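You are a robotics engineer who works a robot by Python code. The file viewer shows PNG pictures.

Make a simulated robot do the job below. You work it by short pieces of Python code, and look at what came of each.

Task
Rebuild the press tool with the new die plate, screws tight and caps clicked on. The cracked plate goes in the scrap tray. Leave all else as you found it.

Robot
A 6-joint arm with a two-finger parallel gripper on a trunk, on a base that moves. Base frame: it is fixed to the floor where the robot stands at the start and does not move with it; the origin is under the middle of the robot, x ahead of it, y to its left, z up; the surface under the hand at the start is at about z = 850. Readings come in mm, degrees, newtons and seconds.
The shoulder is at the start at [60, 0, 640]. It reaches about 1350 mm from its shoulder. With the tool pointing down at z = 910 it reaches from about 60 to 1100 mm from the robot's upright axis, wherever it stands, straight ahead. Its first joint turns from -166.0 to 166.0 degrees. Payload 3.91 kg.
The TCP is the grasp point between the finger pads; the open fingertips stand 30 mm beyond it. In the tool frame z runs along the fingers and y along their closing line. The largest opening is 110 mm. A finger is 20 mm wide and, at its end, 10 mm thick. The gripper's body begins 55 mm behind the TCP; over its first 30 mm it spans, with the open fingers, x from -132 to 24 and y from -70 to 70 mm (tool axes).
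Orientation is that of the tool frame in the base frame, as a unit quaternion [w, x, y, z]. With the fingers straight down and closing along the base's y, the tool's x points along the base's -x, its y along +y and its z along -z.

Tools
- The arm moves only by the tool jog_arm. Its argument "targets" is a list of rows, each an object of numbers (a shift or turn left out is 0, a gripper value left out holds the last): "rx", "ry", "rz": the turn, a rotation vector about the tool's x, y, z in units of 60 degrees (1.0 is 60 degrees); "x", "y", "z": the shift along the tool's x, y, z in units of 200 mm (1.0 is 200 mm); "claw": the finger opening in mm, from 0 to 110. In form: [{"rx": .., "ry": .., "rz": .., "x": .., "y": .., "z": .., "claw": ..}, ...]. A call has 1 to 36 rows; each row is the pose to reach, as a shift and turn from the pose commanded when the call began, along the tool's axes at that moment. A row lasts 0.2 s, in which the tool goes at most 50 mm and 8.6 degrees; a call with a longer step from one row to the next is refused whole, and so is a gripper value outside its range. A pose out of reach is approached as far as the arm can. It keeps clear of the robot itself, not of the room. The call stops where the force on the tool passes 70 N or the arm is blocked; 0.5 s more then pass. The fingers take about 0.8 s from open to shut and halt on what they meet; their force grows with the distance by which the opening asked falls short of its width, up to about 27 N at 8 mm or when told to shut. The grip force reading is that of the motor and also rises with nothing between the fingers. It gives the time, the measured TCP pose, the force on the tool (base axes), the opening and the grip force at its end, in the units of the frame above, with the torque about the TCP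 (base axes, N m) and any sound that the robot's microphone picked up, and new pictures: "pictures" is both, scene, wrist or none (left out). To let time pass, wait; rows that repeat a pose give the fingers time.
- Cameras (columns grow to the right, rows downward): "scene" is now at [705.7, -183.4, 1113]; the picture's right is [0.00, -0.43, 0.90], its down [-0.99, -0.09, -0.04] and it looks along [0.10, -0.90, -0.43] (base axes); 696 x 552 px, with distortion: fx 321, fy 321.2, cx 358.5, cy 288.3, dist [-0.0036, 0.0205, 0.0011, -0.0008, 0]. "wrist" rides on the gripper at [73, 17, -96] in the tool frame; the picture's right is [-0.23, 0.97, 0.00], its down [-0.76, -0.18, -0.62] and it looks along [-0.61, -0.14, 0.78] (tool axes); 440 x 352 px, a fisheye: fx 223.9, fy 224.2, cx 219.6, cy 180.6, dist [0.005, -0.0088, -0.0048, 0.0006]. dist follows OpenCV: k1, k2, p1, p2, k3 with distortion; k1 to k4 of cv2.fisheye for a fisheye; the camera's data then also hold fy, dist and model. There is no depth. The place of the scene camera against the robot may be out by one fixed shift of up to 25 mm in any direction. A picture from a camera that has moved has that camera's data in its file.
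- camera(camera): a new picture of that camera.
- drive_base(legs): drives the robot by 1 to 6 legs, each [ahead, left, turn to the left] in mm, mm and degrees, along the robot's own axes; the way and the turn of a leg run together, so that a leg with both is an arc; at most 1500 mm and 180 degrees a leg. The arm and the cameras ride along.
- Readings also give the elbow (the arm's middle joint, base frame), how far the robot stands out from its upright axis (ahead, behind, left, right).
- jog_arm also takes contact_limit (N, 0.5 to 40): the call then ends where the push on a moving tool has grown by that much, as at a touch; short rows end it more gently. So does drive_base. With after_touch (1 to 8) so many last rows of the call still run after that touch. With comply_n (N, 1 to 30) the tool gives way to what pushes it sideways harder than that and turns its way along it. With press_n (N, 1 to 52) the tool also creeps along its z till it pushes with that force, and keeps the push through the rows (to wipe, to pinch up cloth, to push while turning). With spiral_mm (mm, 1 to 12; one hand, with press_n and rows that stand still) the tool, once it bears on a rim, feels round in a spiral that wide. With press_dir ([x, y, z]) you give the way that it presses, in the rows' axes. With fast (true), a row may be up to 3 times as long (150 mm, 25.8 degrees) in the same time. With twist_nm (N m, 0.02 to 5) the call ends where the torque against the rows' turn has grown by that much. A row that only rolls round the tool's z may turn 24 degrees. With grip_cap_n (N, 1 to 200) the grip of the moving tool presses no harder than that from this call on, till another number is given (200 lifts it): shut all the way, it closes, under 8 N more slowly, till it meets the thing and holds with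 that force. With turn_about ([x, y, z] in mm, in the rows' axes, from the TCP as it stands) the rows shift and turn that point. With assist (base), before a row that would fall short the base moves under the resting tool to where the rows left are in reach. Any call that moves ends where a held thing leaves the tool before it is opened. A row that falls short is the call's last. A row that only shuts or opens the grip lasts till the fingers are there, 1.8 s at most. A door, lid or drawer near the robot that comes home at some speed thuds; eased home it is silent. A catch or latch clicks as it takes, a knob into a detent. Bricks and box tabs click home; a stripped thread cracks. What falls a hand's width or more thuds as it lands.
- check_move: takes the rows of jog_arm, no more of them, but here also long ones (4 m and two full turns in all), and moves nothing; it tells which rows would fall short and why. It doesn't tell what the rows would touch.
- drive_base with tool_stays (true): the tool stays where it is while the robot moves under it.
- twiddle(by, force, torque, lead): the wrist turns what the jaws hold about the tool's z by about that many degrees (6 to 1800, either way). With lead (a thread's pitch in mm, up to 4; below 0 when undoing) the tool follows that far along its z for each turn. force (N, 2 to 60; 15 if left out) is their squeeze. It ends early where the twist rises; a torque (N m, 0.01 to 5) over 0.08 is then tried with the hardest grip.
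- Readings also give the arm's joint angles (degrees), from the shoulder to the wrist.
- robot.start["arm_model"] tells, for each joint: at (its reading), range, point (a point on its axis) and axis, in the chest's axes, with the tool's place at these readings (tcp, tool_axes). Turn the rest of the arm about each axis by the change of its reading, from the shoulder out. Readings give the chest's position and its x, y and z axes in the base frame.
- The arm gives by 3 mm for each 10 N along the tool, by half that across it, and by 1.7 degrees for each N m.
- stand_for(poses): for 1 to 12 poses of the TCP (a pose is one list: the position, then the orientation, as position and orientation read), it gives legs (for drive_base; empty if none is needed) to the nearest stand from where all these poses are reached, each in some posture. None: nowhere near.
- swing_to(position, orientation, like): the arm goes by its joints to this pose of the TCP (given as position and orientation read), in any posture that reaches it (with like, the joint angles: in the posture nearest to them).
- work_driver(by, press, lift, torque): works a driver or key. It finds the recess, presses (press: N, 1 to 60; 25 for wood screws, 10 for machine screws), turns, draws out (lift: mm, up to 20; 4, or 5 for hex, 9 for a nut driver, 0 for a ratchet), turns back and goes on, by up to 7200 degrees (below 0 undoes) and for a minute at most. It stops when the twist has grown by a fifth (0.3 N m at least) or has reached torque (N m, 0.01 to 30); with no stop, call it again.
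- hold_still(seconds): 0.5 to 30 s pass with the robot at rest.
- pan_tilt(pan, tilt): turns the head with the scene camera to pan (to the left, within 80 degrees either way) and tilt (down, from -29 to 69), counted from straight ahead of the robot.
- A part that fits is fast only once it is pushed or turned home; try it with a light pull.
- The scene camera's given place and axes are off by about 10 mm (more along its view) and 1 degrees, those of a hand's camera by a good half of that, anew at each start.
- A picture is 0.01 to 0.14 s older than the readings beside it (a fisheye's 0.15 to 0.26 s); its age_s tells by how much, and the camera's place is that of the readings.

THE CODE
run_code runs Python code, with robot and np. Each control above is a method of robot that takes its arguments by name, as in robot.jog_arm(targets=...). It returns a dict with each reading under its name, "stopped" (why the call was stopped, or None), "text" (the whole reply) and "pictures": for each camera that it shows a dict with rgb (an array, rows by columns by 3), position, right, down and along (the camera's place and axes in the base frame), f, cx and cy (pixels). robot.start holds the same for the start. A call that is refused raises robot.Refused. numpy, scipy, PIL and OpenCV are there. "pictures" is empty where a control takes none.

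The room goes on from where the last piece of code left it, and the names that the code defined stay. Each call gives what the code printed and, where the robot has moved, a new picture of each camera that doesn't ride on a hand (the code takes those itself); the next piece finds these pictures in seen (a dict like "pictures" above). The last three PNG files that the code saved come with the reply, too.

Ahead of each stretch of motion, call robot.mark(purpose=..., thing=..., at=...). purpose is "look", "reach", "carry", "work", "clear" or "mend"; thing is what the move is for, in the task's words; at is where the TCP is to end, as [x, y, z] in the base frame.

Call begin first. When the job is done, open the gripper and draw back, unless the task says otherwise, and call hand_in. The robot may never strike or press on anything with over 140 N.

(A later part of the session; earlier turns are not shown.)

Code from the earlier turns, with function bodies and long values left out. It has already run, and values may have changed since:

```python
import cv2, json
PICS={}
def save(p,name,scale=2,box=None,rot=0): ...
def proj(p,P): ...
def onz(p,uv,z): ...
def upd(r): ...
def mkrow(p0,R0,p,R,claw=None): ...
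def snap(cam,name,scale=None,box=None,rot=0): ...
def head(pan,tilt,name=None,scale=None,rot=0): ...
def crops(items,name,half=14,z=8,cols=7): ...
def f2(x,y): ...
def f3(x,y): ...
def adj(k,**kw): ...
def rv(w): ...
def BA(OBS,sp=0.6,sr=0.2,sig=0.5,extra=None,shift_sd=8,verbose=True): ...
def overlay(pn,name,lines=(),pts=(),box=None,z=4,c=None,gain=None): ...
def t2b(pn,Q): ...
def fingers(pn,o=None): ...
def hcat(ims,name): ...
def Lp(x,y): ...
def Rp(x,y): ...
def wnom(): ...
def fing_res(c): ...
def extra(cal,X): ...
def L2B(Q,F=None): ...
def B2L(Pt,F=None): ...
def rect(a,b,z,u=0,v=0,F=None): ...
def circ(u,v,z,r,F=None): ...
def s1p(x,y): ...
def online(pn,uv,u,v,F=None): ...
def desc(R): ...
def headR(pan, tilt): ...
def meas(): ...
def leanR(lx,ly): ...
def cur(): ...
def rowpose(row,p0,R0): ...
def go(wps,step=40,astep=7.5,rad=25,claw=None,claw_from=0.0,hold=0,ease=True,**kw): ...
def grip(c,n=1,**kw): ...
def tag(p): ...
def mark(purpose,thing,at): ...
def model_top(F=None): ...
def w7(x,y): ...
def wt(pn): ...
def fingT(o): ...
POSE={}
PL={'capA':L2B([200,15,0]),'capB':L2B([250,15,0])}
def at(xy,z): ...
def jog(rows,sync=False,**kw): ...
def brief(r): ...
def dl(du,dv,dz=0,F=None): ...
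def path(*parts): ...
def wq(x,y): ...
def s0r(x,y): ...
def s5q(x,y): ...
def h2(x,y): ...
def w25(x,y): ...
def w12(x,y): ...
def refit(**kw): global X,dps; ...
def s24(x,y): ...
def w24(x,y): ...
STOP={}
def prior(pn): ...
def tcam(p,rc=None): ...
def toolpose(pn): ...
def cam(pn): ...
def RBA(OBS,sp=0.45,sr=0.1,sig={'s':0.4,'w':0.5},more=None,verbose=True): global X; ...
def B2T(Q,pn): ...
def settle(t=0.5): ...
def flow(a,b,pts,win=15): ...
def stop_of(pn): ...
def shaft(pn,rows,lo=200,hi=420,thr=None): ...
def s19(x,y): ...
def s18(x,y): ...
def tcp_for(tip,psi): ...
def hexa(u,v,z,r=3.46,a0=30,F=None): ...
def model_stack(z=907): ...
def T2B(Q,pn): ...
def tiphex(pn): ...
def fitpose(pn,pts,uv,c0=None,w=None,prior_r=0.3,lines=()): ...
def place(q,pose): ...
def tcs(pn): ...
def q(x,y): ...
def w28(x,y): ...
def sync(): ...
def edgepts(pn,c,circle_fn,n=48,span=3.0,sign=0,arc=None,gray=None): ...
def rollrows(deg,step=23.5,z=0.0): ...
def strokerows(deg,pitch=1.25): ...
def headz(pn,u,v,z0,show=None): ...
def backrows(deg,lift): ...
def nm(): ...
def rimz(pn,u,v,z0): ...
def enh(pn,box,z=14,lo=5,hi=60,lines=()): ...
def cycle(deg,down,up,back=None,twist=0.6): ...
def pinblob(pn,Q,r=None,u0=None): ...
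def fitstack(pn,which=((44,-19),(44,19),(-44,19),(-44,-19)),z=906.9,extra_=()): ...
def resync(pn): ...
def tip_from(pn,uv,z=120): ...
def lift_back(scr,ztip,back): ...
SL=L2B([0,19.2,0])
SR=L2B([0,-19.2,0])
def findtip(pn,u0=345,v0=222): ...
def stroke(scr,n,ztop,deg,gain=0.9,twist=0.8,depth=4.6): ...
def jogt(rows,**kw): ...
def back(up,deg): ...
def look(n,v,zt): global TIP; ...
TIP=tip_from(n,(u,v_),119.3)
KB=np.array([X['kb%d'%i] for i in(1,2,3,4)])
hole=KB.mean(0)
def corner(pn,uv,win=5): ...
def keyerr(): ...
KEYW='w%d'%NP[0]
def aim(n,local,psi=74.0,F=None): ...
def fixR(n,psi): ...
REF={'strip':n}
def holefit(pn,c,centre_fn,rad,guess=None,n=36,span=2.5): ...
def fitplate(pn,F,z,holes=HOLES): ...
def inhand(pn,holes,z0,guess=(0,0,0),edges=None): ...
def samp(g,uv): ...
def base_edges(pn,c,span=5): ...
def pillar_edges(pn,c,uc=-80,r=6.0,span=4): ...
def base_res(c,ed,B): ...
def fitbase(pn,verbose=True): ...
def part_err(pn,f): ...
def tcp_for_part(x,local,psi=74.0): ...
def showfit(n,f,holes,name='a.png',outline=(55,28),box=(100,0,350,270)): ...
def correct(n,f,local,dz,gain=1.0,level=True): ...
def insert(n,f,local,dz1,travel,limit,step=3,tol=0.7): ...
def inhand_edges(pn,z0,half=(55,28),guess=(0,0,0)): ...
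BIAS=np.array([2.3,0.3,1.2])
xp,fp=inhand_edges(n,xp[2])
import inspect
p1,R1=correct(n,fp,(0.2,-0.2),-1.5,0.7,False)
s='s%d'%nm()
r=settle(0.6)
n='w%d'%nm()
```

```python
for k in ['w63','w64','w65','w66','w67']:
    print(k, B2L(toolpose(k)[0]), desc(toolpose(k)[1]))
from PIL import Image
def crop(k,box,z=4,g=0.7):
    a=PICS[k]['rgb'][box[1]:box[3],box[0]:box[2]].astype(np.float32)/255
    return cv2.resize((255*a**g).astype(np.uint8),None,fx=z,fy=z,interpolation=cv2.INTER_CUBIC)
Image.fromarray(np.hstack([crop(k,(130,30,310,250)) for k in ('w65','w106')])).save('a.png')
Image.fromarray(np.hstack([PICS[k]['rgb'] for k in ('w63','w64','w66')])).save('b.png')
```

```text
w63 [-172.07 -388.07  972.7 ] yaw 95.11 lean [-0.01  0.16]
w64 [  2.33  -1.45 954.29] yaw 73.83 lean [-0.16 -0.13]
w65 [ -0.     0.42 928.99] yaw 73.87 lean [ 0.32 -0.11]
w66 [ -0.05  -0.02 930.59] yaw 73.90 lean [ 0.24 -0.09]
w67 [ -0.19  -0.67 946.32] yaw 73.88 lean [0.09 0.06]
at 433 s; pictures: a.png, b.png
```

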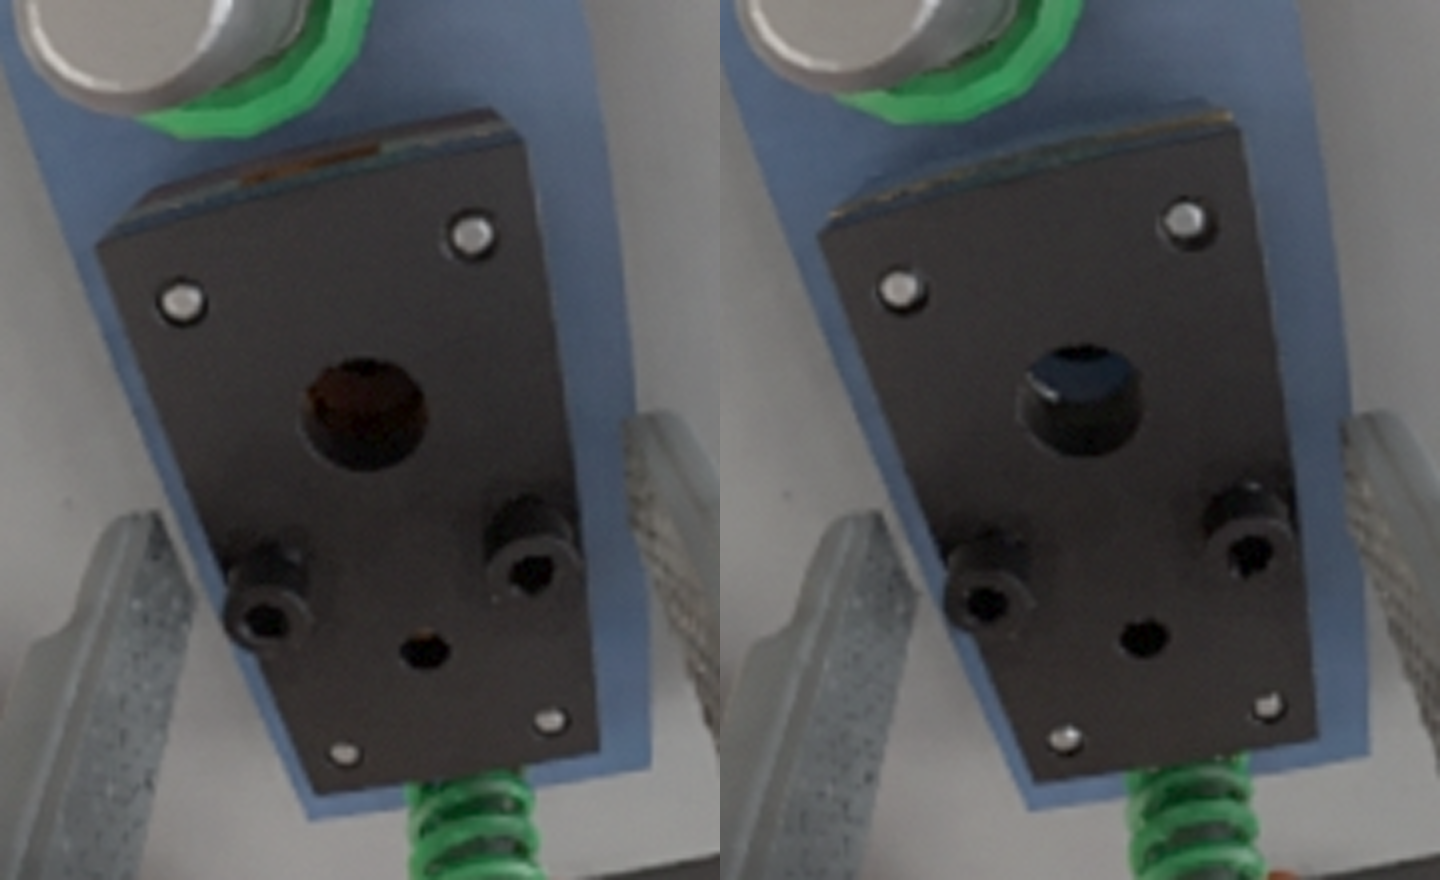

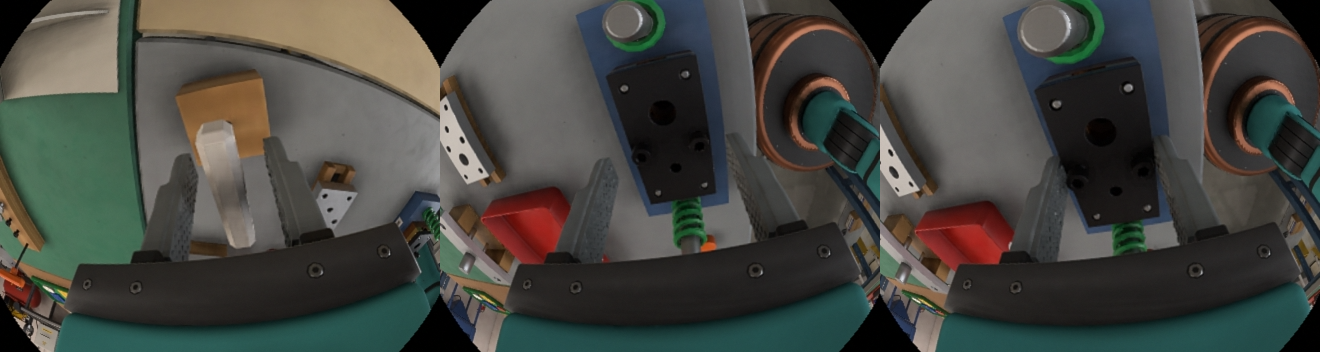

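```python
p0=cur()[0]
kp=np.array([765.3,-612.7,972.6])
mark('reach','hex key',kp)
go([(at(p0,1025),None),(at(kp,1050)+[-1.5,-0.5,0],95.0)],step=42,rad=45,claw=44,claw_from=0.35)
head(0,28)
s='s%d'%nm(); snap('scene',s,1.5)
n='w%d'%nm(); snap('wrist',n,2)
print(TIP)
```

```text
t 436.3 pos [764.6, -610.8, 1052.0] yaw 94.6 lean [ 0.01 -0.32] F [-0.4, -0.7, -0.2] T [0.03, 0.01, 0.02] open 43.7 grip 0.0 stop None {}
   meas-cmd [0.8 2.4 2. ] cmd local [-172.86 -386.74 1050.  ]
head [0.1, 28.0] None None [831.0, 305.0, 305.0, 713.0]
[ -0.84  -0.48 119.3 ]
at 438 s; pictures: scene, s107.png, w108.png
```

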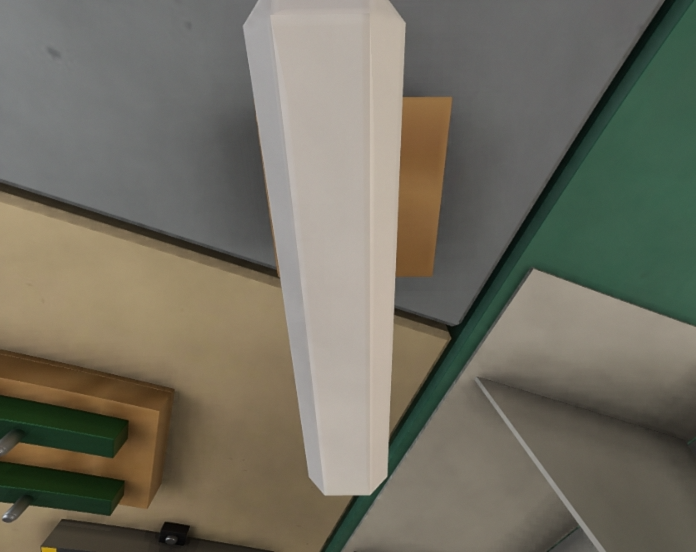

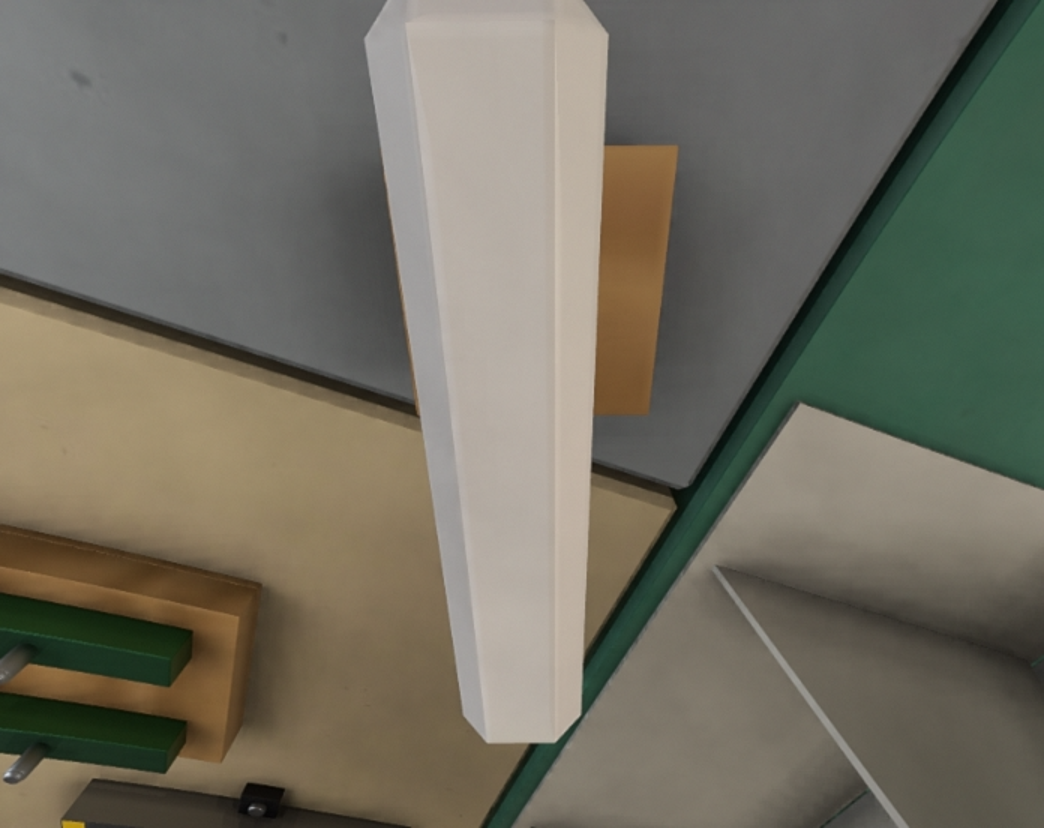

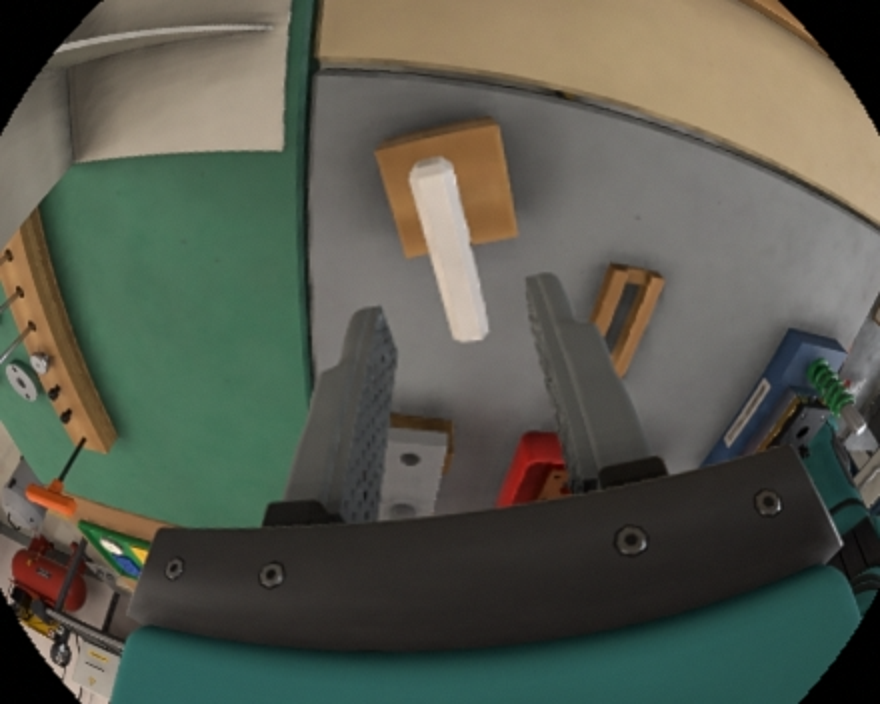

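```python
c=tcs(s); print({k:(np.round(v,2) if k in('position','right','down','along') else None) for k,v in c.items()})
print(cam(s)['position'])
for k in ['s19','s20','s23','s24','s25','s26','s27','s28','s29','s59','s60','s61','s62']:
    try: print(k, toolpose(k)[0].round(1), desc(toolpose(k)[1]), tcs(k)['position'].round(1), tcs(k)['along'].round(2))
    except Exception as e: print(k,e)
Image.fromarray(np.vstack([np.hstack([PICS[k]['rgb'] for k in ('s19','s20','s23')]),np.hstack([PICS[k]['rgb'] for k in ('s24','s25','s62')])])).save('a.png')
```

```text
{'position': array([-28.51,  -4.93,  32.24]), 'right': array([ 0.01, -1.  ,  0.01]), 'down': array([ 0.89,  0.01, -0.46]), 'along': array([0.46, 0.01, 0.89]), 'f': None, 'cx': None, 'cy': None, 'fy': None, 'dist': None, 'model': None, 'age_s': None, 'rgb': None, 'tcp': None, 'Rt': None, 'cmd': None, 'head': None, 'open': None}
[ 767.38 -582.47 1019.19]
s19 [ 439.4 -339.8 1041.6] yaw 73.93 lean [-0.05  0.17] [-28.8  -5.3  32.2] [0.46 0.01 0.89]
s20 [ 849.9 -327.9  941.6] yaw 73.85 lean [0.22 0.02] [-28.8  -5.3  32.2] [0.46 0.01 0.89]
s23 [ 769.3 -609.8 1051.6] yaw 95.13 lean [-0.05 -0.25] [-28.5  -5.3  32.2] [0.46 0.01 0.89]
s24 [ 768.4 -611.1  974.8] yaw 94.42 lean [-0.13 -0.12] [-28.5  -5.3  32.2] [0.46 0.01 0.89]
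s25 [ 768.6 -611.3  974.3] yaw 94.42 lean [-0.14 -0.12] [-28.5  -5.3  32.2] [0.46 0.01 0.89]
s26 [ 768.9 -611.7  974.7] yaw 94.49 lean [-0.12 -0.11] [-28.5  -5.3  32.2] [0.46 0.01 0.89]
s27 [ 766.1 -612.7 1013.4] yaw 94.49 lean [-0.15 -0.04] [-28.5  -5.3  32.2] [0.46 0.01 0.89]
s28 [ 458.  -343.9 1041.6] yaw -46.05 lean [ 0.08 -0.15] [-29.4  -3.8  32.2] [0.46 0.01 0.89]
s29 [ 458.1 -346.1 1038.8] yaw -45.97 lean [ 0.06 -0.2 ] [-29.4  -3.8  32.2] [0.46 0.01 0.89]
s59 [ 769.9 -610.4 1013.1] yaw 94.94 lean [ 0.01 -0.04] [-28.5  -5.3  32.2] [0.46 0.01 0.89]
s60 [ 767.7 -613.1 1010.3] yaw 94.98 lean [ 0.19 -0.05] [-28.5  -5.3  32.2] [0.46 0.01 0.89]
s61 [ 766.9 -612.4 1008.7] yaw 95.01 lean [ 0.19 -0.2 ] [-28.5  -5.3  32.2] [0.46 0.01 0.89]
s62 [ 768.3 -613.6  972. ] yaw 95.39 lean [-1.48  0.8 ] [-28.5  -5.3  32.2] [0.46 0.01 0.89]
at 438 s; pictures: none, as the robot has not moved
```

View a.png

```text
The path a.png is not an absolute path, it should start with `/`. Maybe you meant /a.png?
```

```python
im=np.vstack([np.hstack([PICS[k]['rgb'] for k in ('s23','s24','s26')]),np.hstack([PICS[k]['rgb'] for k in ('s27','s61','s62')])])
Image.fromarray(cv2.resize(im,None,fx=0.7,fy=0.7,interpolation=cv2.INTER_AREA)).save('c.png')
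import os; print(os.getcwd())
print(PICS[s]['position'], PICS[s]['tcp'])
```

```text
/workdir/runs/start0
[ 761.4 -566.  1054.2] [ 764.8 -611.1 1051.6]
at 438 s; pictures: c.png
```

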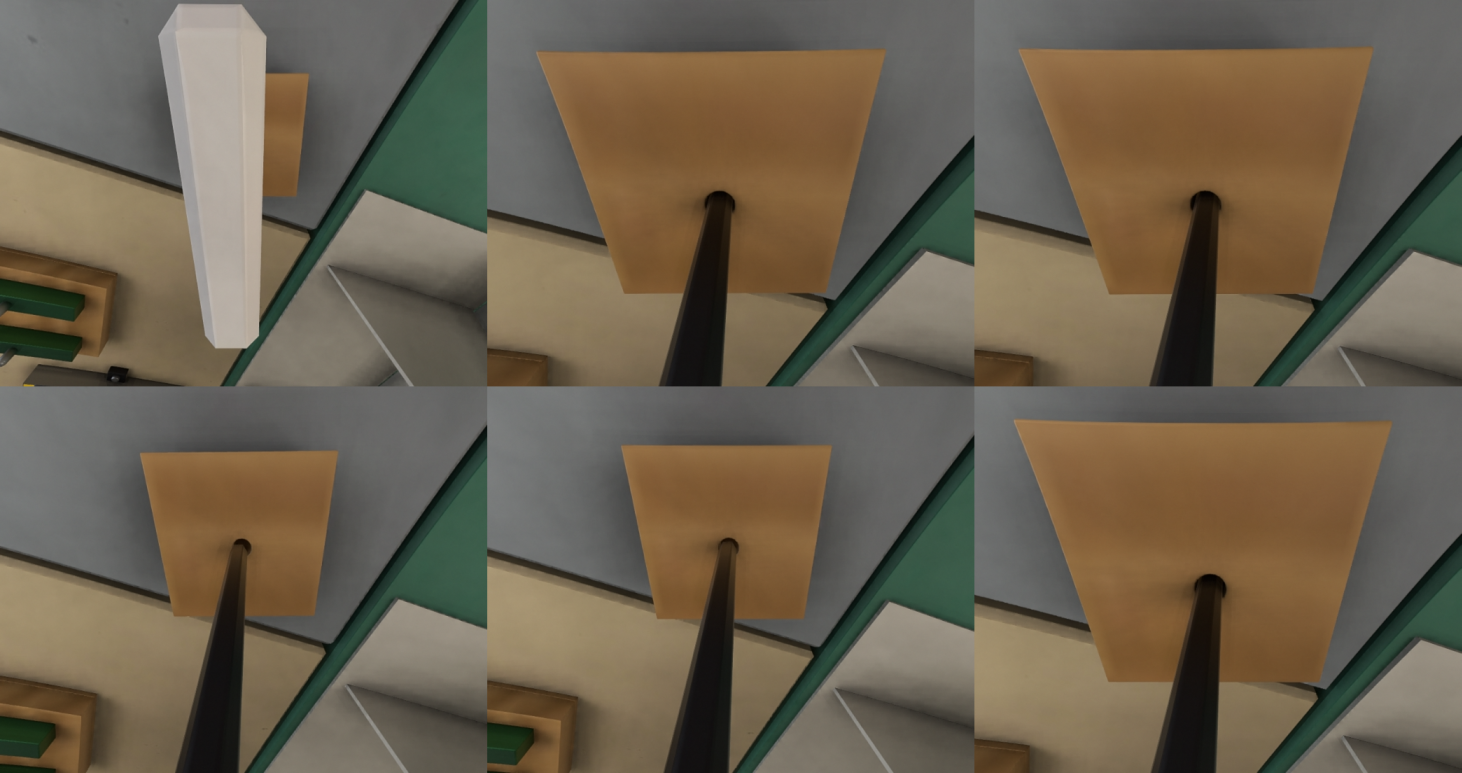

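```python
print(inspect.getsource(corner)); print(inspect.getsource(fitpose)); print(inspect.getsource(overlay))
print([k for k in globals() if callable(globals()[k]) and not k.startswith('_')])
Image.fromarray(np.hstack([PICS[k]['rgb'] for k in ('s23',s)])).save('a.png')
```

```text
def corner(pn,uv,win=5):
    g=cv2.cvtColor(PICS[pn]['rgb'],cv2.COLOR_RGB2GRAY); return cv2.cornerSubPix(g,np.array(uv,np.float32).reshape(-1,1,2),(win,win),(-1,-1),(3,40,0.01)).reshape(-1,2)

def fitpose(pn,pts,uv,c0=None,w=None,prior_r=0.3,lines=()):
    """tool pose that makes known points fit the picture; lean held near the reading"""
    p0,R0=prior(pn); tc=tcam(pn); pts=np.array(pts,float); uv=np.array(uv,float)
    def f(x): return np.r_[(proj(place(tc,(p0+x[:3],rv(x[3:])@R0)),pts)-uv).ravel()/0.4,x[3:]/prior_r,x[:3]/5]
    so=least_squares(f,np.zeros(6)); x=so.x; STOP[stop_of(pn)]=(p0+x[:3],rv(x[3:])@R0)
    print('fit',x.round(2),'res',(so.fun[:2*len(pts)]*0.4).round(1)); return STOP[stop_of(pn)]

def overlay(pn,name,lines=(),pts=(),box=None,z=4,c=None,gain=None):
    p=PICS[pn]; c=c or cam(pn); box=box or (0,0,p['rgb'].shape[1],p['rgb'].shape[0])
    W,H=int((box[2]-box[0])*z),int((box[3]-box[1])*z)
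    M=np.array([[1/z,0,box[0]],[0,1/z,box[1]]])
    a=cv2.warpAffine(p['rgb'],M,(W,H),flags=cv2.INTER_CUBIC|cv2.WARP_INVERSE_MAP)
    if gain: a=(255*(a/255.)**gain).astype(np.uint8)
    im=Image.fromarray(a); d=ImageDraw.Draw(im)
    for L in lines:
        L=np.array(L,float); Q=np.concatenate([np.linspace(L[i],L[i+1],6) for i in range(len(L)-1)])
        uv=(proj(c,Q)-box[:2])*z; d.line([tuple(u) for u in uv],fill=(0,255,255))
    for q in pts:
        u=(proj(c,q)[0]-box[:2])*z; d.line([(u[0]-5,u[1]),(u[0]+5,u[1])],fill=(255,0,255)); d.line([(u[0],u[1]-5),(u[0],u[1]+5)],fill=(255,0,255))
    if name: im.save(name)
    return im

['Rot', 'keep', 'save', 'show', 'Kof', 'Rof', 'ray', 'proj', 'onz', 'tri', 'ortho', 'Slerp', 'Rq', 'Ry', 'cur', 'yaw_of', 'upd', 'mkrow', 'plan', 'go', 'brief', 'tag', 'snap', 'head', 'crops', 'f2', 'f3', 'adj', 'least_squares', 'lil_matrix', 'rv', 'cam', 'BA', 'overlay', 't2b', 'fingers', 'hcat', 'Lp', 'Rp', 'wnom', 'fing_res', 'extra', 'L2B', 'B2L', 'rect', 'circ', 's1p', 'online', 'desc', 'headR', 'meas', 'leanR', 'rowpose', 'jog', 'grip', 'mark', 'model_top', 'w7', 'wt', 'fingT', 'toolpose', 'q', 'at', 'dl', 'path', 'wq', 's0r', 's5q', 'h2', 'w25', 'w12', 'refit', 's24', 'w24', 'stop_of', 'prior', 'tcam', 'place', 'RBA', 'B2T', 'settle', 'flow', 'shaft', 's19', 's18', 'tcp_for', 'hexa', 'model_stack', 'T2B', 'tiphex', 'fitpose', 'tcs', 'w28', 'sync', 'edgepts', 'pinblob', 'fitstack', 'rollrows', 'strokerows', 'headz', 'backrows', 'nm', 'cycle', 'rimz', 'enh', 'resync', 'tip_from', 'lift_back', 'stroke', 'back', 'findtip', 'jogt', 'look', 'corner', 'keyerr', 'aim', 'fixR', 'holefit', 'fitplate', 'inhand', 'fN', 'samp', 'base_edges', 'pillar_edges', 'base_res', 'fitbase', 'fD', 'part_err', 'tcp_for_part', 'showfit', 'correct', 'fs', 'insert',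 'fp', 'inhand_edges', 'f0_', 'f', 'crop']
at 438 s; pictures: a.png
```

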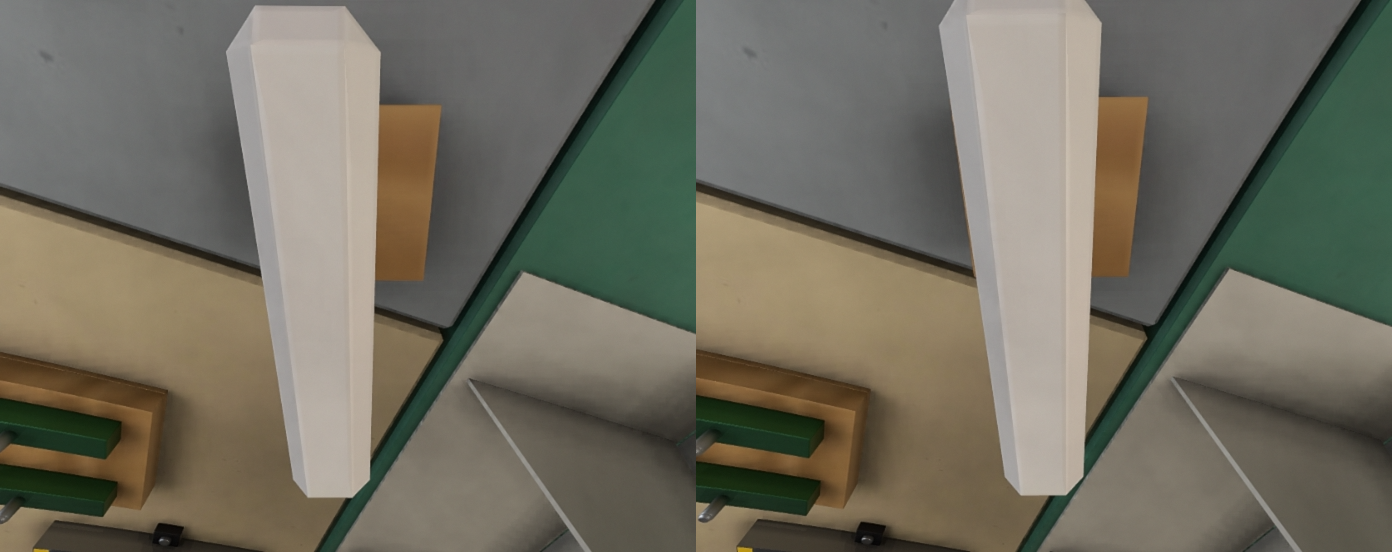

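```python
# block corners visible: two on the right
for k,uv,hv in (('s23',[(441,106),(423,279)],[(227,51),(380,52),(369,480),(293,481),(308,497),(352,497)]),(s,[(452,97),(433,275)],[(243.5,26),(405,22),(388,477),(309,477),(324,495),(371,495)])):
    uv=corner(k,uv,4); print(k,uv, proj(cam(k),KB).round(1))
    fitpose(k,KB[[0,3]],uv,prior_r=0.1) if k==s else None
    hv=corner(k,hv,3)
    P=np.array([onz(cam(k),u,975.5) for u in hv[:4]]).reshape(-1,3); print(P.round(1), P.mean(0), 'yaw',np.degrees(np.arctan2(*((P[0]+P[1]-P[2]-P[3])[[1,0]]))))
    print('tool',toolpose(k)[0])
```

```text
s23 [[440.66 105.16]
 [423.26 279.57]] [[440.7 104.4]
 [243.8 103.7]
 [268.9 280.2]
 [423.4 280.4]]
[[ 756.6 -575.8  975.5]
 [ 773.7 -574.5  975.5]
 [ 779.8 -652.1  975.5]
 [ 762.6 -653.4  975.5]] [ 768.21 -613.97  975.5 ] yaw 94.46507780297344
tool [ 769.27 -609.77 1051.56]
s107 [[451.37  96.57]
 [431.89 274.19]] [[455.1  99.5]
 [257.2 100.8]
 [280.6 278.3]
 [435.6 277.5]]
fit [ 1.34 -0.87  1.38 -0.02 -0.    0.07] res [-0.3 -0.   0.5  0.1]
[[ 755.  -575.4  975.5]
 [ 772.9 -573.9  975.5]
 [ 780.2 -655.7  975.5]
 [ 762.1 -656.9  975.5]] [ 767.57 -615.48  975.5 ] yaw 95.031397754549
tool [ 766.14 -611.97 1052.98]
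at 438 s; pictures: none, as the robot has not moved
```

```python
tp=toolpose(s)[0]; tgt=cur()[0]+np.r_[np.array([768.3,-612.1])-tp[:2],0]; tgt[2]=972
mark('reach','hex key',tgt)
go([(at(tgt,1015),None),(tgt,None)],step=25,rad=10,hold=1)
s='s%d'%nm(); snap('scene',s)
uv=corner(s,corner(s,proj(cam(s),KB),9),4); fitpose(s,KB,uv,prior_r=0.15); print(toolpose(s)[0],desc(toolpose(s)[1]))
for k in ('s24','s26','s62',s):
    sh=shaft(k,[330,400,470,540]); print(k,((sh[:,0]+sh[:,1])/2).round(1),(sh[:,1]-sh[:,0]).round(1))
n='w%d'%nm(); snap('wrist',n,2)
```

```text
t 439.6 pos [766.6, -614.1, 973.7] yaw 94.6 lean [-0.06 -0.41] F [0.5, 0.0, -0.4] T [-0.02, 0.02, 0.02] open 43.7 grip 0.1 stop None {}
   meas-cmd [ 0.64 -0.77  1.7 ] cmd local [-172.39 -388.85  972.  ]
fit [ 0.88 -0.53  0.11  0.2   0.17 -0.22] res [ 0.7 -0.5  0.4  0.4 -0.6  0.9 -1.6 -0.9]
[ 767.48 -614.63  973.81] yaw 94.47 lean [-0.2  -0.15]
s24 [326.  314.6 303.2 291.5] [42.9 57.5 72.2 87. ]
s26 [326.4 316.6 306.5 296.2] [43.3 57.7 72.7 87.8]
s62 [329.8 319.7 310.  300. ] [44.4 59.8 74.9 90.1]
s109 [331.8 322.2 312.6 302.5] [48.5 65.  81.7 97.1]
at 440 s; pictures: scene, w110.png
```

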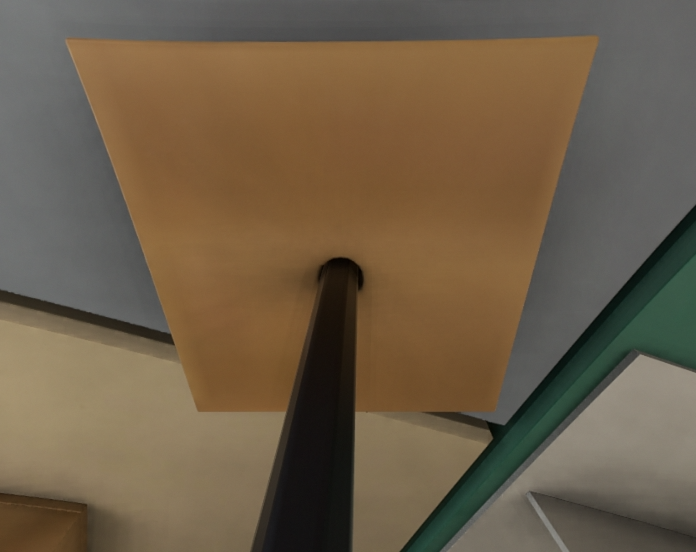

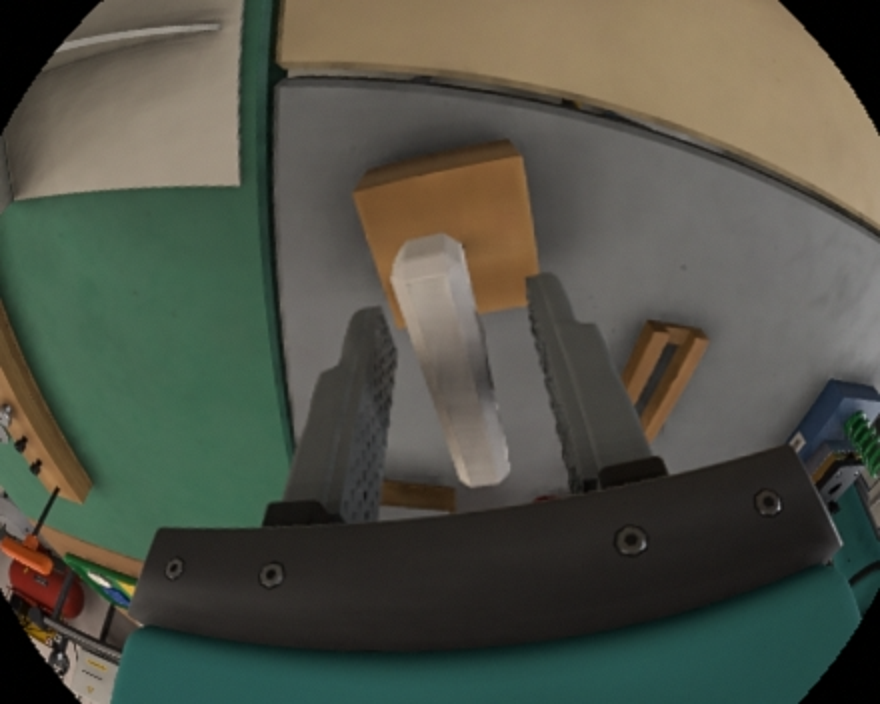

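```python
R=cur()[1]; d=R.T@np.array([0.7,2.3,0.2])/200
rows=[dict(x=d[0],y=d[1],z=d[2],claw=c) for c in (34,26,22,0,0,0)]
jog(rows)
s='s%d'%nm(); snap('scene',s)
uv=corner(s,corner(s,proj(cam(s),KB),9),4); fitpose(s,KB,uv,prior_r=0.15); print(toolpose(s)[0],desc(toolpose(s)[1]))
sh=shaft(s,[330,400,470,540]); print(((sh[:,0]+sh[:,1])/2).round(1),(sh[:,1]-sh[:,0]).round(1))
```

```text
t 441.1 pos [768.1, -612.8, 974.6] yaw 94.6 lean [-0.07 -0.25] F [-0.5, -0.9, 0.2] T [-0.01, -0.01, 0.0] open 15.4 grip 26.6 stop None {'mean force': [0.07, -0.1, 0.08]}
   meas-cmd [ 1.44 -1.77  2.4 ] cmd local [-169.99 -388.89  972.2 ]
fit [-0.9   0.53 -0.06 -0.29 -0.61 -0.19] res [-0.5 -0.1  0.  -0.3  0.5 -0.8  0.4  1.5]
[ 767.2  -612.27  974.54] yaw 94.49 lean [ 0.5  -0.53]
[329.  319.3 309.7 299.7] [45.5 61.1 76.9 92.6]
at 441 s; pictures: scene
```

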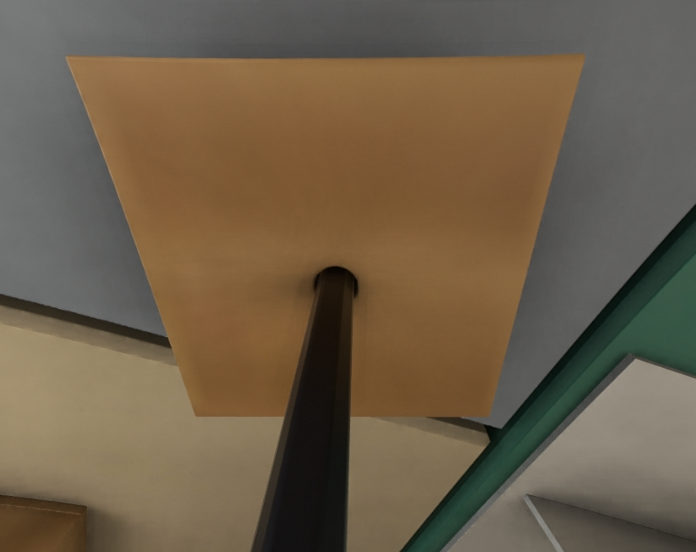

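```python
print(SL,SR,B2L(SL),B2L(SR), BIAS)
TIP=np.array([-0.8,-0.4,119.5])
p0=cur()[0]
tg=tcp_for(at(SR,927.5),116.0)-np.array([0.8,0.0,2.0])
mark('carry','hex key to the outer screw',tg)
go([(at(p0,1020),None),(at(p0,1072),None),(at(tg,1072),116.0),(tg,None)],step=40,rad=22,hold=1)
s='s%d'%nm(); snap('scene',s,1.5)
look(s,-19.2,920.7)
overlay(s,'a.png',[circ(0,-19.2,920.7,6.5),circ(0,19.2,920.7,6.5)],pts=[T2B(TIP,s),T2B(TIP-[3,0,0],s)],box=(270,150,430,290),z=6,gain=0.55)
```

```text
[ 421.23 -335.14    0.  ] [ 458.15 -345.73    0.  ] [-0.  19.2  0. ] [  0.  -19.2   0. ] [2.3 0.3 1.2]
t 444.6 pos [457.7, -345.2, 1046.3] yaw 115.7 lean [-0.06 -0.1 ] F [-1.1, 0.1, -0.6] T [-0.01, -0.02, -0.02] open 15.4 grip 27.3 stop None {}
   meas-cmd [0.36 1.42 1.3 ] cmd local [  -1.08  -18.67 1045.  ]
fit [-1.73 -6.41  4.17  3.14 -0.44  1.49] res [ 0.6  9.5 -5.4 -7.1  4.8 -1.3  1.6 -0. ]
>>> TIP [ -1.09   0.41 119.5 ] score 14.3 tip [  0.5  -16.66 931.17] rim 924.85 expected 920.7
at 445 s; pictures: scene, s112.png, a.png
```

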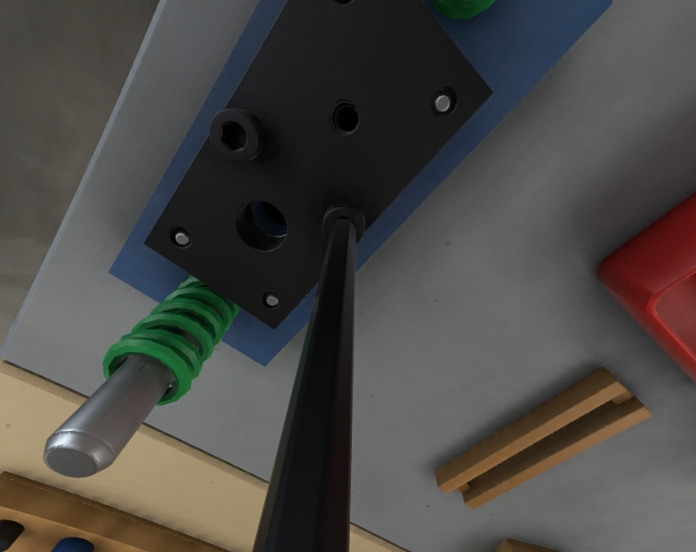

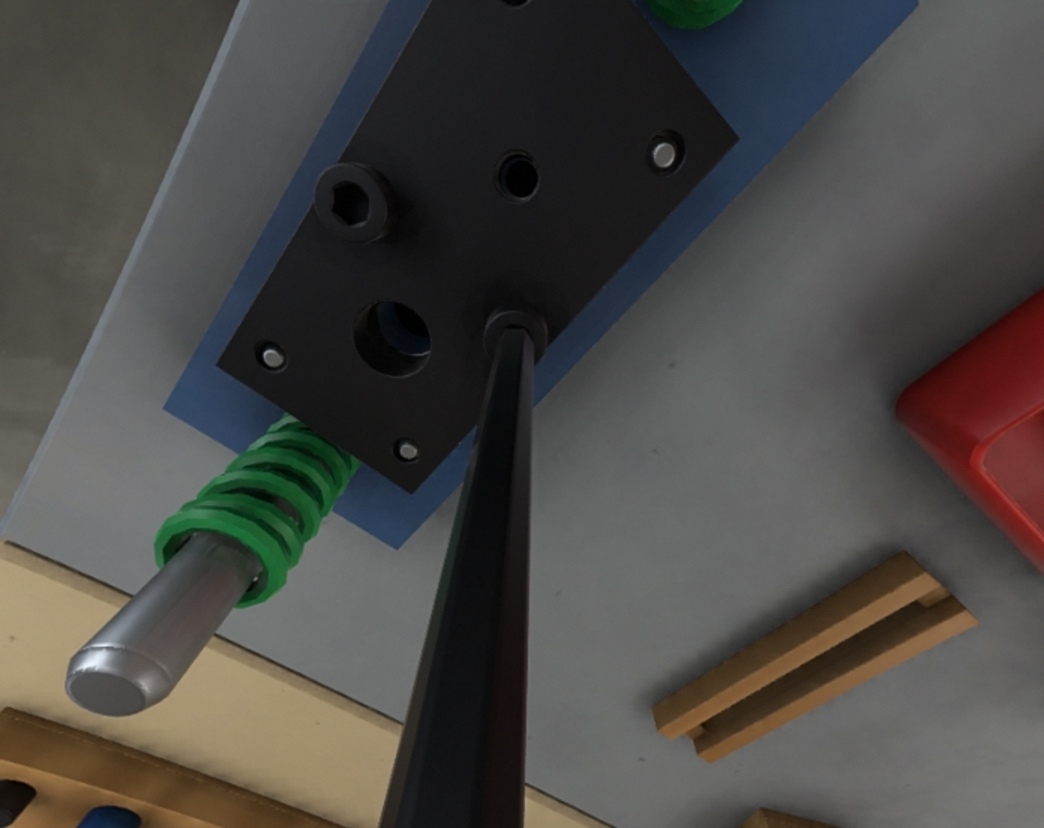

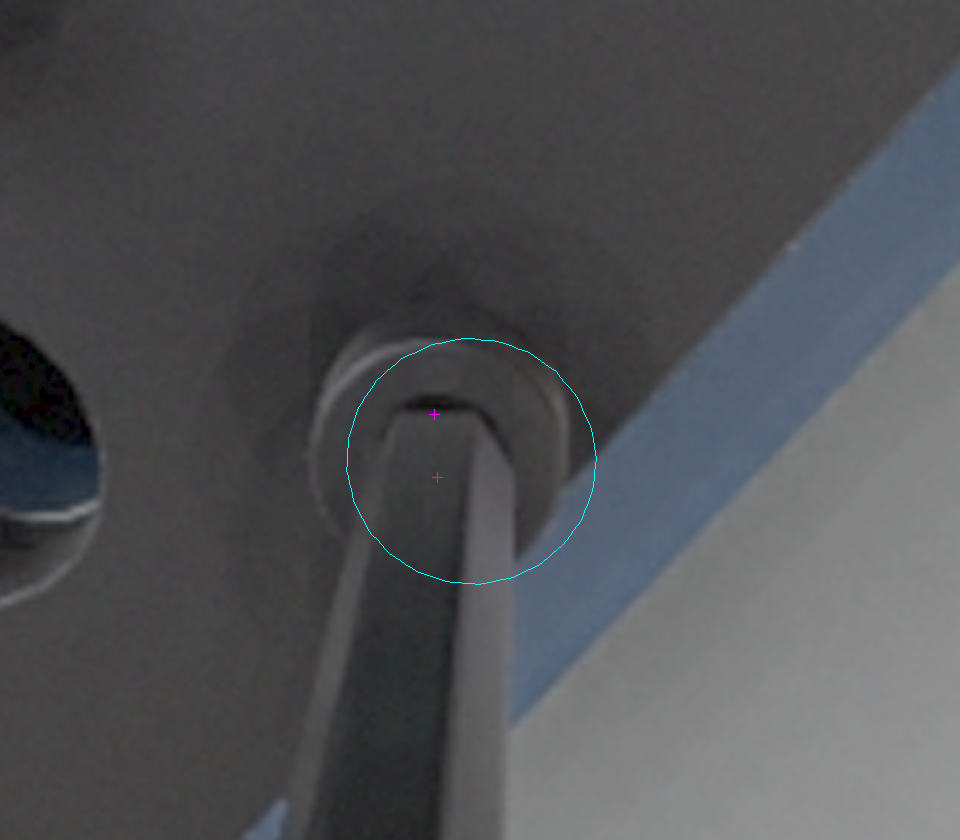

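```python
def vispins(pn):
    STOP.pop(stop_of(pn),None); out=[]
    for a,b in ((44,-19),(44,19),(-44,19),(-44,-19)):
        u=proj(cam(pn),L2B([a,b,906.9]))[0]
        if 14<u[0]<682 and 14<u[1]<538 and not (u[1]>215 and 345-(u[1]-215)*0.3-16<u[0]<366): out.append((a,b))
    return out
def look(n,v,zt):
    global TIP
    fitstack(n,vispins(n)); sc,u,v_=findtip(n); TIP=tip_from(n,(u,v_),TIP[2]); print('>>> TIP',TIP,'score %.1f'%sc,'tip',B2L(T2B(TIP,n)),'rim',round(rimz(n,0,v,zt+1.2),2),'expected',round(zt,2),desc(toolpose(n)[1]))
look(s,-19.2,920.7)
overlay(s,'a.png',[circ(0,-19.2,920.7,6.5),circ(0,19.2,920.7,6.5),rect(55,28,906.7)],pts=[T2B(TIP,s),T2B(TIP-[3,0,0],s)],box=(190,90,400,290),z=5,gain=0.55)
```

```text
fit [ 0.89  0.53  0.63  0.   -0.01  0.05] res [ 0.  -0.   0.1  0.1 -0.1 -0. ]
>>> TIP [ -1.11   0.4  119.5 ] score 14.3 tip [  1.44 -18.28 927.43] rim 920.7 expected 920.7 yaw 115.84 lean [-0.04 -0.12]
at 445 s; pictures: a.png
```

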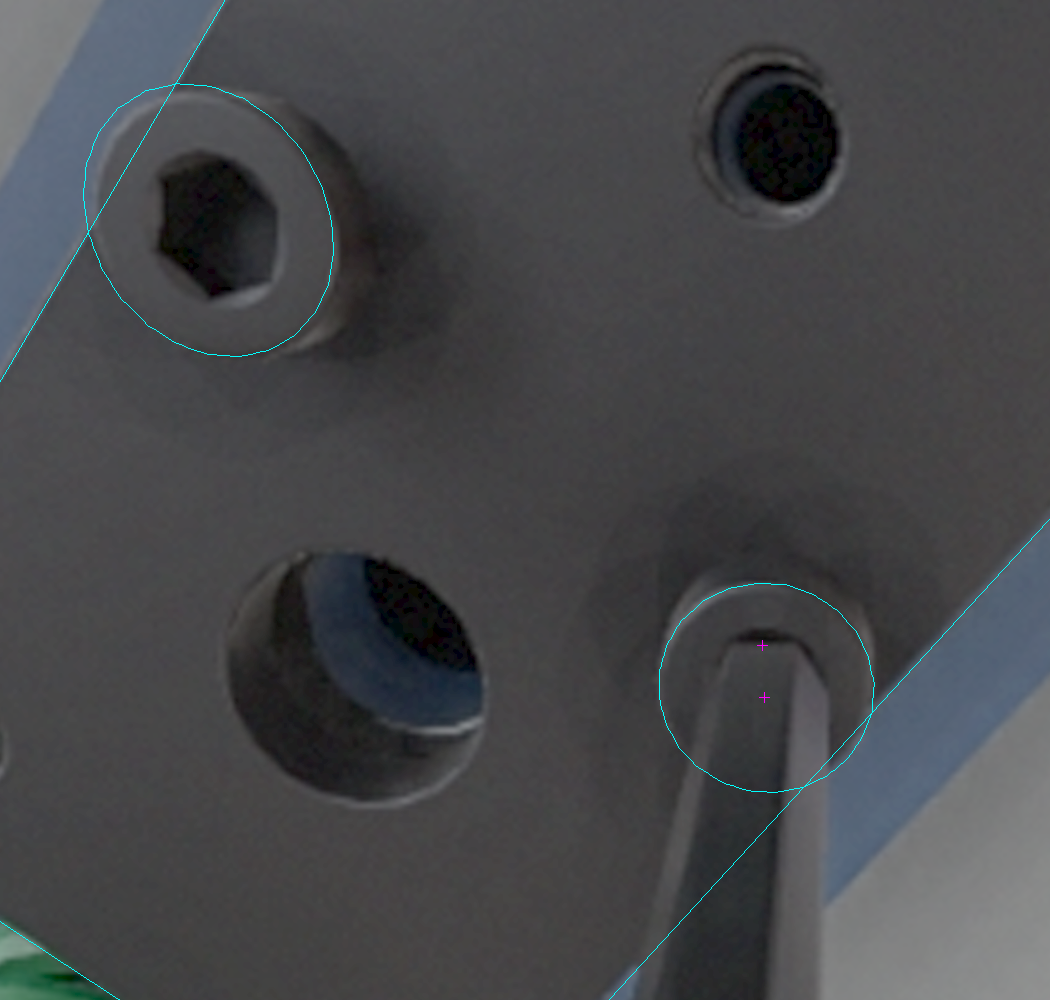

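```python
mark('work','outer screw',tcp_for(at(SR,916),116))
r,s0=stroke(SR,s,920.7,311,twist=0.8)
print(r['text'][:400])
look(s0,-19.2,920.7-1.08)
overlay(s0,'a.png',[circ(0,-19.2,919.7,6.5),circ(0,19.2,920.7,6.5),rect(55,28,906.7)],pts=[T2B(TIP,s0),T2B(TIP-[3,0,0],s0)],box=(270,150,430,290),z=6,gain=0.55)
```

```text
t 445.7 pos [460.3, -346.9, 1039.1] yaw 115.7 lean [-0.22 -0.13] F [-2.0, 0.7, 6.5] T [0.12, 0.18, 0.01] open 15.4 grip 26.5 stop None {}
   meas-cmd [2.52 1.19 5.43] cmd local [  -2.38  -19.49 1033.67]
t 449.3 pos [459.9, -345.8, 1036.5] yaw 164.8 lean [-0.29 -0.42] F [-1.5, -0.6, 5.3] T [-0.06, 0.27, 0.01] open 15.4 grip 27.2 stop None {}
   meas-cmd [2.12 2.29 3.16] cmd local [  -2.38  -19.49 1033.34]
time_s: 449.3
position: [459.9, -345.8, 1036.5]
orientation: [0.004, 0.991, -0.132, -0.002]
ft_force: [-1.5, -0.6, 5.3]
wrist_torque: [-0.06, 0.27, 0.01]
opening: 15.4
grasp_force: 27.2
joint angles: [40.7, -6.7, 0.0, 100.6, -0.5, 85.8, 154.6]
elbow: [42.1, 15.9, 1233.4]
joints allow a turn about the tool's z of: [10.0, -320.0]
robot x, y, heading: [1.0, 1.9, 0.1]
stands out: [553.0, 305.0, 305.0,
fit [ 0.35  0.54  0.92 -0.04  0.01  0.01] res [ 0.  -0.1  0.   0.1 -0.   0.  -0.   0. ]
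>>> TIP [ -1.52  -0.07 119.5 ] score 7.1 tip [ -0.07 -19.44 917.92] rim 918.87 expected 919.62 yaw 164.79 lean [-0.21 -0.51]
at 449 s; pictures: scene, a.png
```

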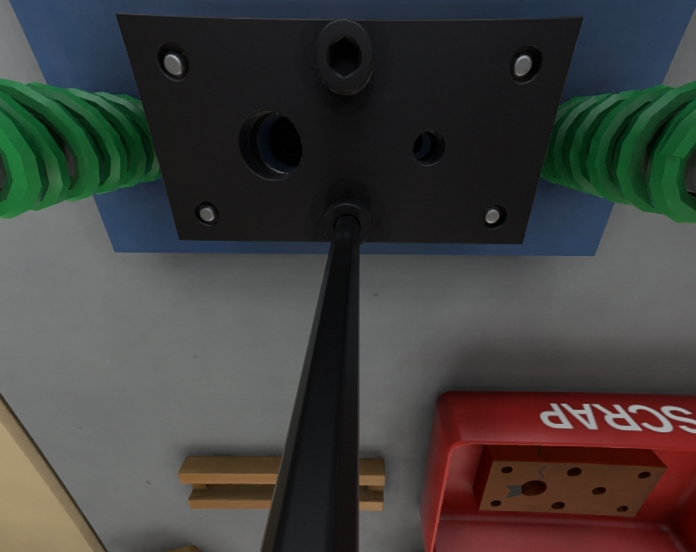

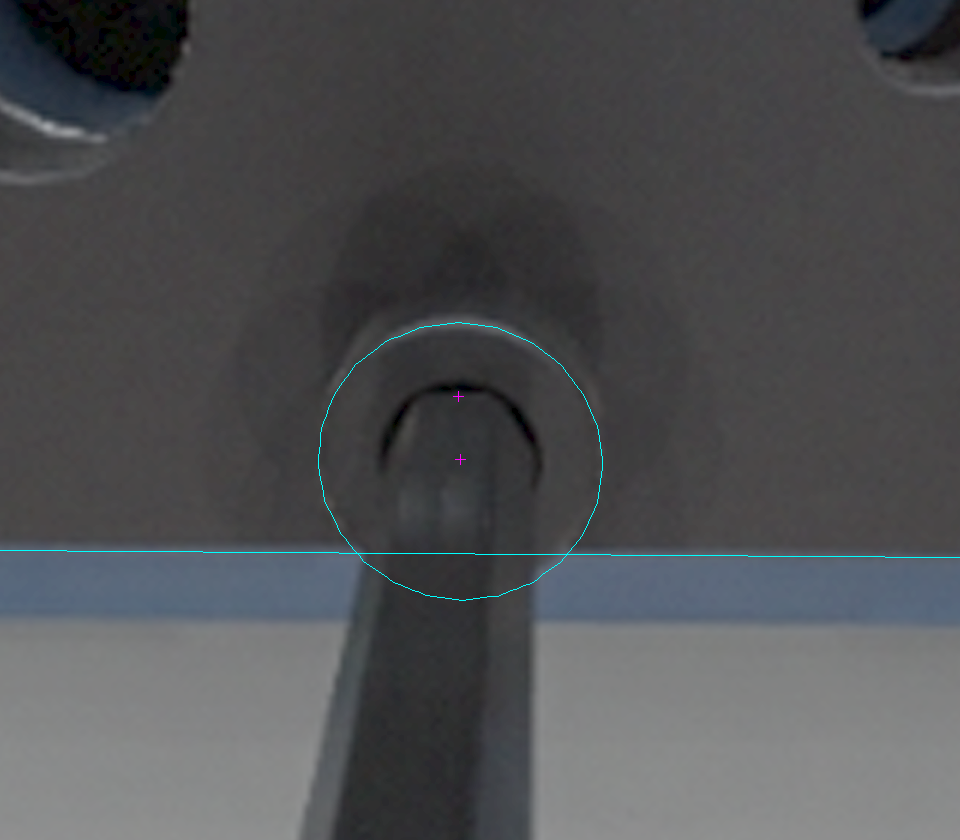

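```python
TIP=np.array([-1.2,0.2,119.3])
s=back(8.5,-311); look(s,-19.2,919.6)
overlay(s,'a.png',[circ(0,-19.2,919.6,6.5),circ(0,19.2,920.7,6.5),rect(55,28,906.7)],pts=[T2B(TIP,s),T2B(TIP-[3,0,0],s)],box=(290,170,410,270),z=7,gain=0.55)
zt=rimz(s,0,-19.2,920.5); print(zt)
r,s0=stroke(SR,s,919.6,311,twist=0.8)
fitstack(s0,vispins(s0)); print('tip',B2L(T2B(TIP,s0)),'rim',rimz(s0,0,-19.2,919.5))
overlay(s0,'b.png',[circ(0,-19.2,918.5,6.5),circ(0,19.2,920.7,6.5),rect(55,28,906.7)],pts=[T2B(TIP,s0),T2B(TIP-[3,0,0],s0)],box=(290,170,410,270),z=7,gain=0.55)
```

```text
t 453.7 pos [460.0, -347.7, 1042.8] yaw 115.5 lean [0.06 0.1 ] F [-0.5, -0.2, -1.0] T [0.0, 0.02, -0.01] open 15.4 grip 27.3 stop None {}
   meas-cmd [ 1.9  -0.53  0.96] cmd local [  -1.4   -19.56 1041.84]
fit [-0.02  0.81  1.18 -0.   -0.03  0.01] res [-0.  -0.   0.1 -0.  -0.1  0.1]
>>> TIP [ -1.72  -0.05 119.3 ] score 12.9 tip [  0.97 -20.39 924.69] rim 919.8 expected 919.6 yaw 115.50 lean [0.13 0.09]
919.7999999999979
t 454.8 pos [458.2, -347.7, 1032.9] yaw 115.4 lean [ 0.26 -0.03] F [-0.1, -0.7, 1.2] T [-0.1, -0.09, 0.04] open 15.4 grip 26.9 stop None {}
   meas-cmd [1.87 0.89 0.74] cmd local [  -3.25  -18.25 1032.16]
t 458.4 pos [459.0, -345.5, 1032.3] yaw 164.8 lean [ 0.07 -0.36] F [0.6, -0.8, -2.2] T [-0.09, -0.02, -0.04] open 15.4 grip 27.0 stop None {}
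   meas-cmd [2.67 3.09 0.47] cmd local [  -3.25  -18.25 1031.83]
fit [ 0.61 -0.32  0.92 -0.05  0.03  0.02] res [-0.  -0.1  0.   0.1 -0.  -0.1  0.1  0.1]
tip [ -0.44 -19.13 913.92] rim 917.8499999999988
at 458 s; pictures: scene, a.png, b.png
```

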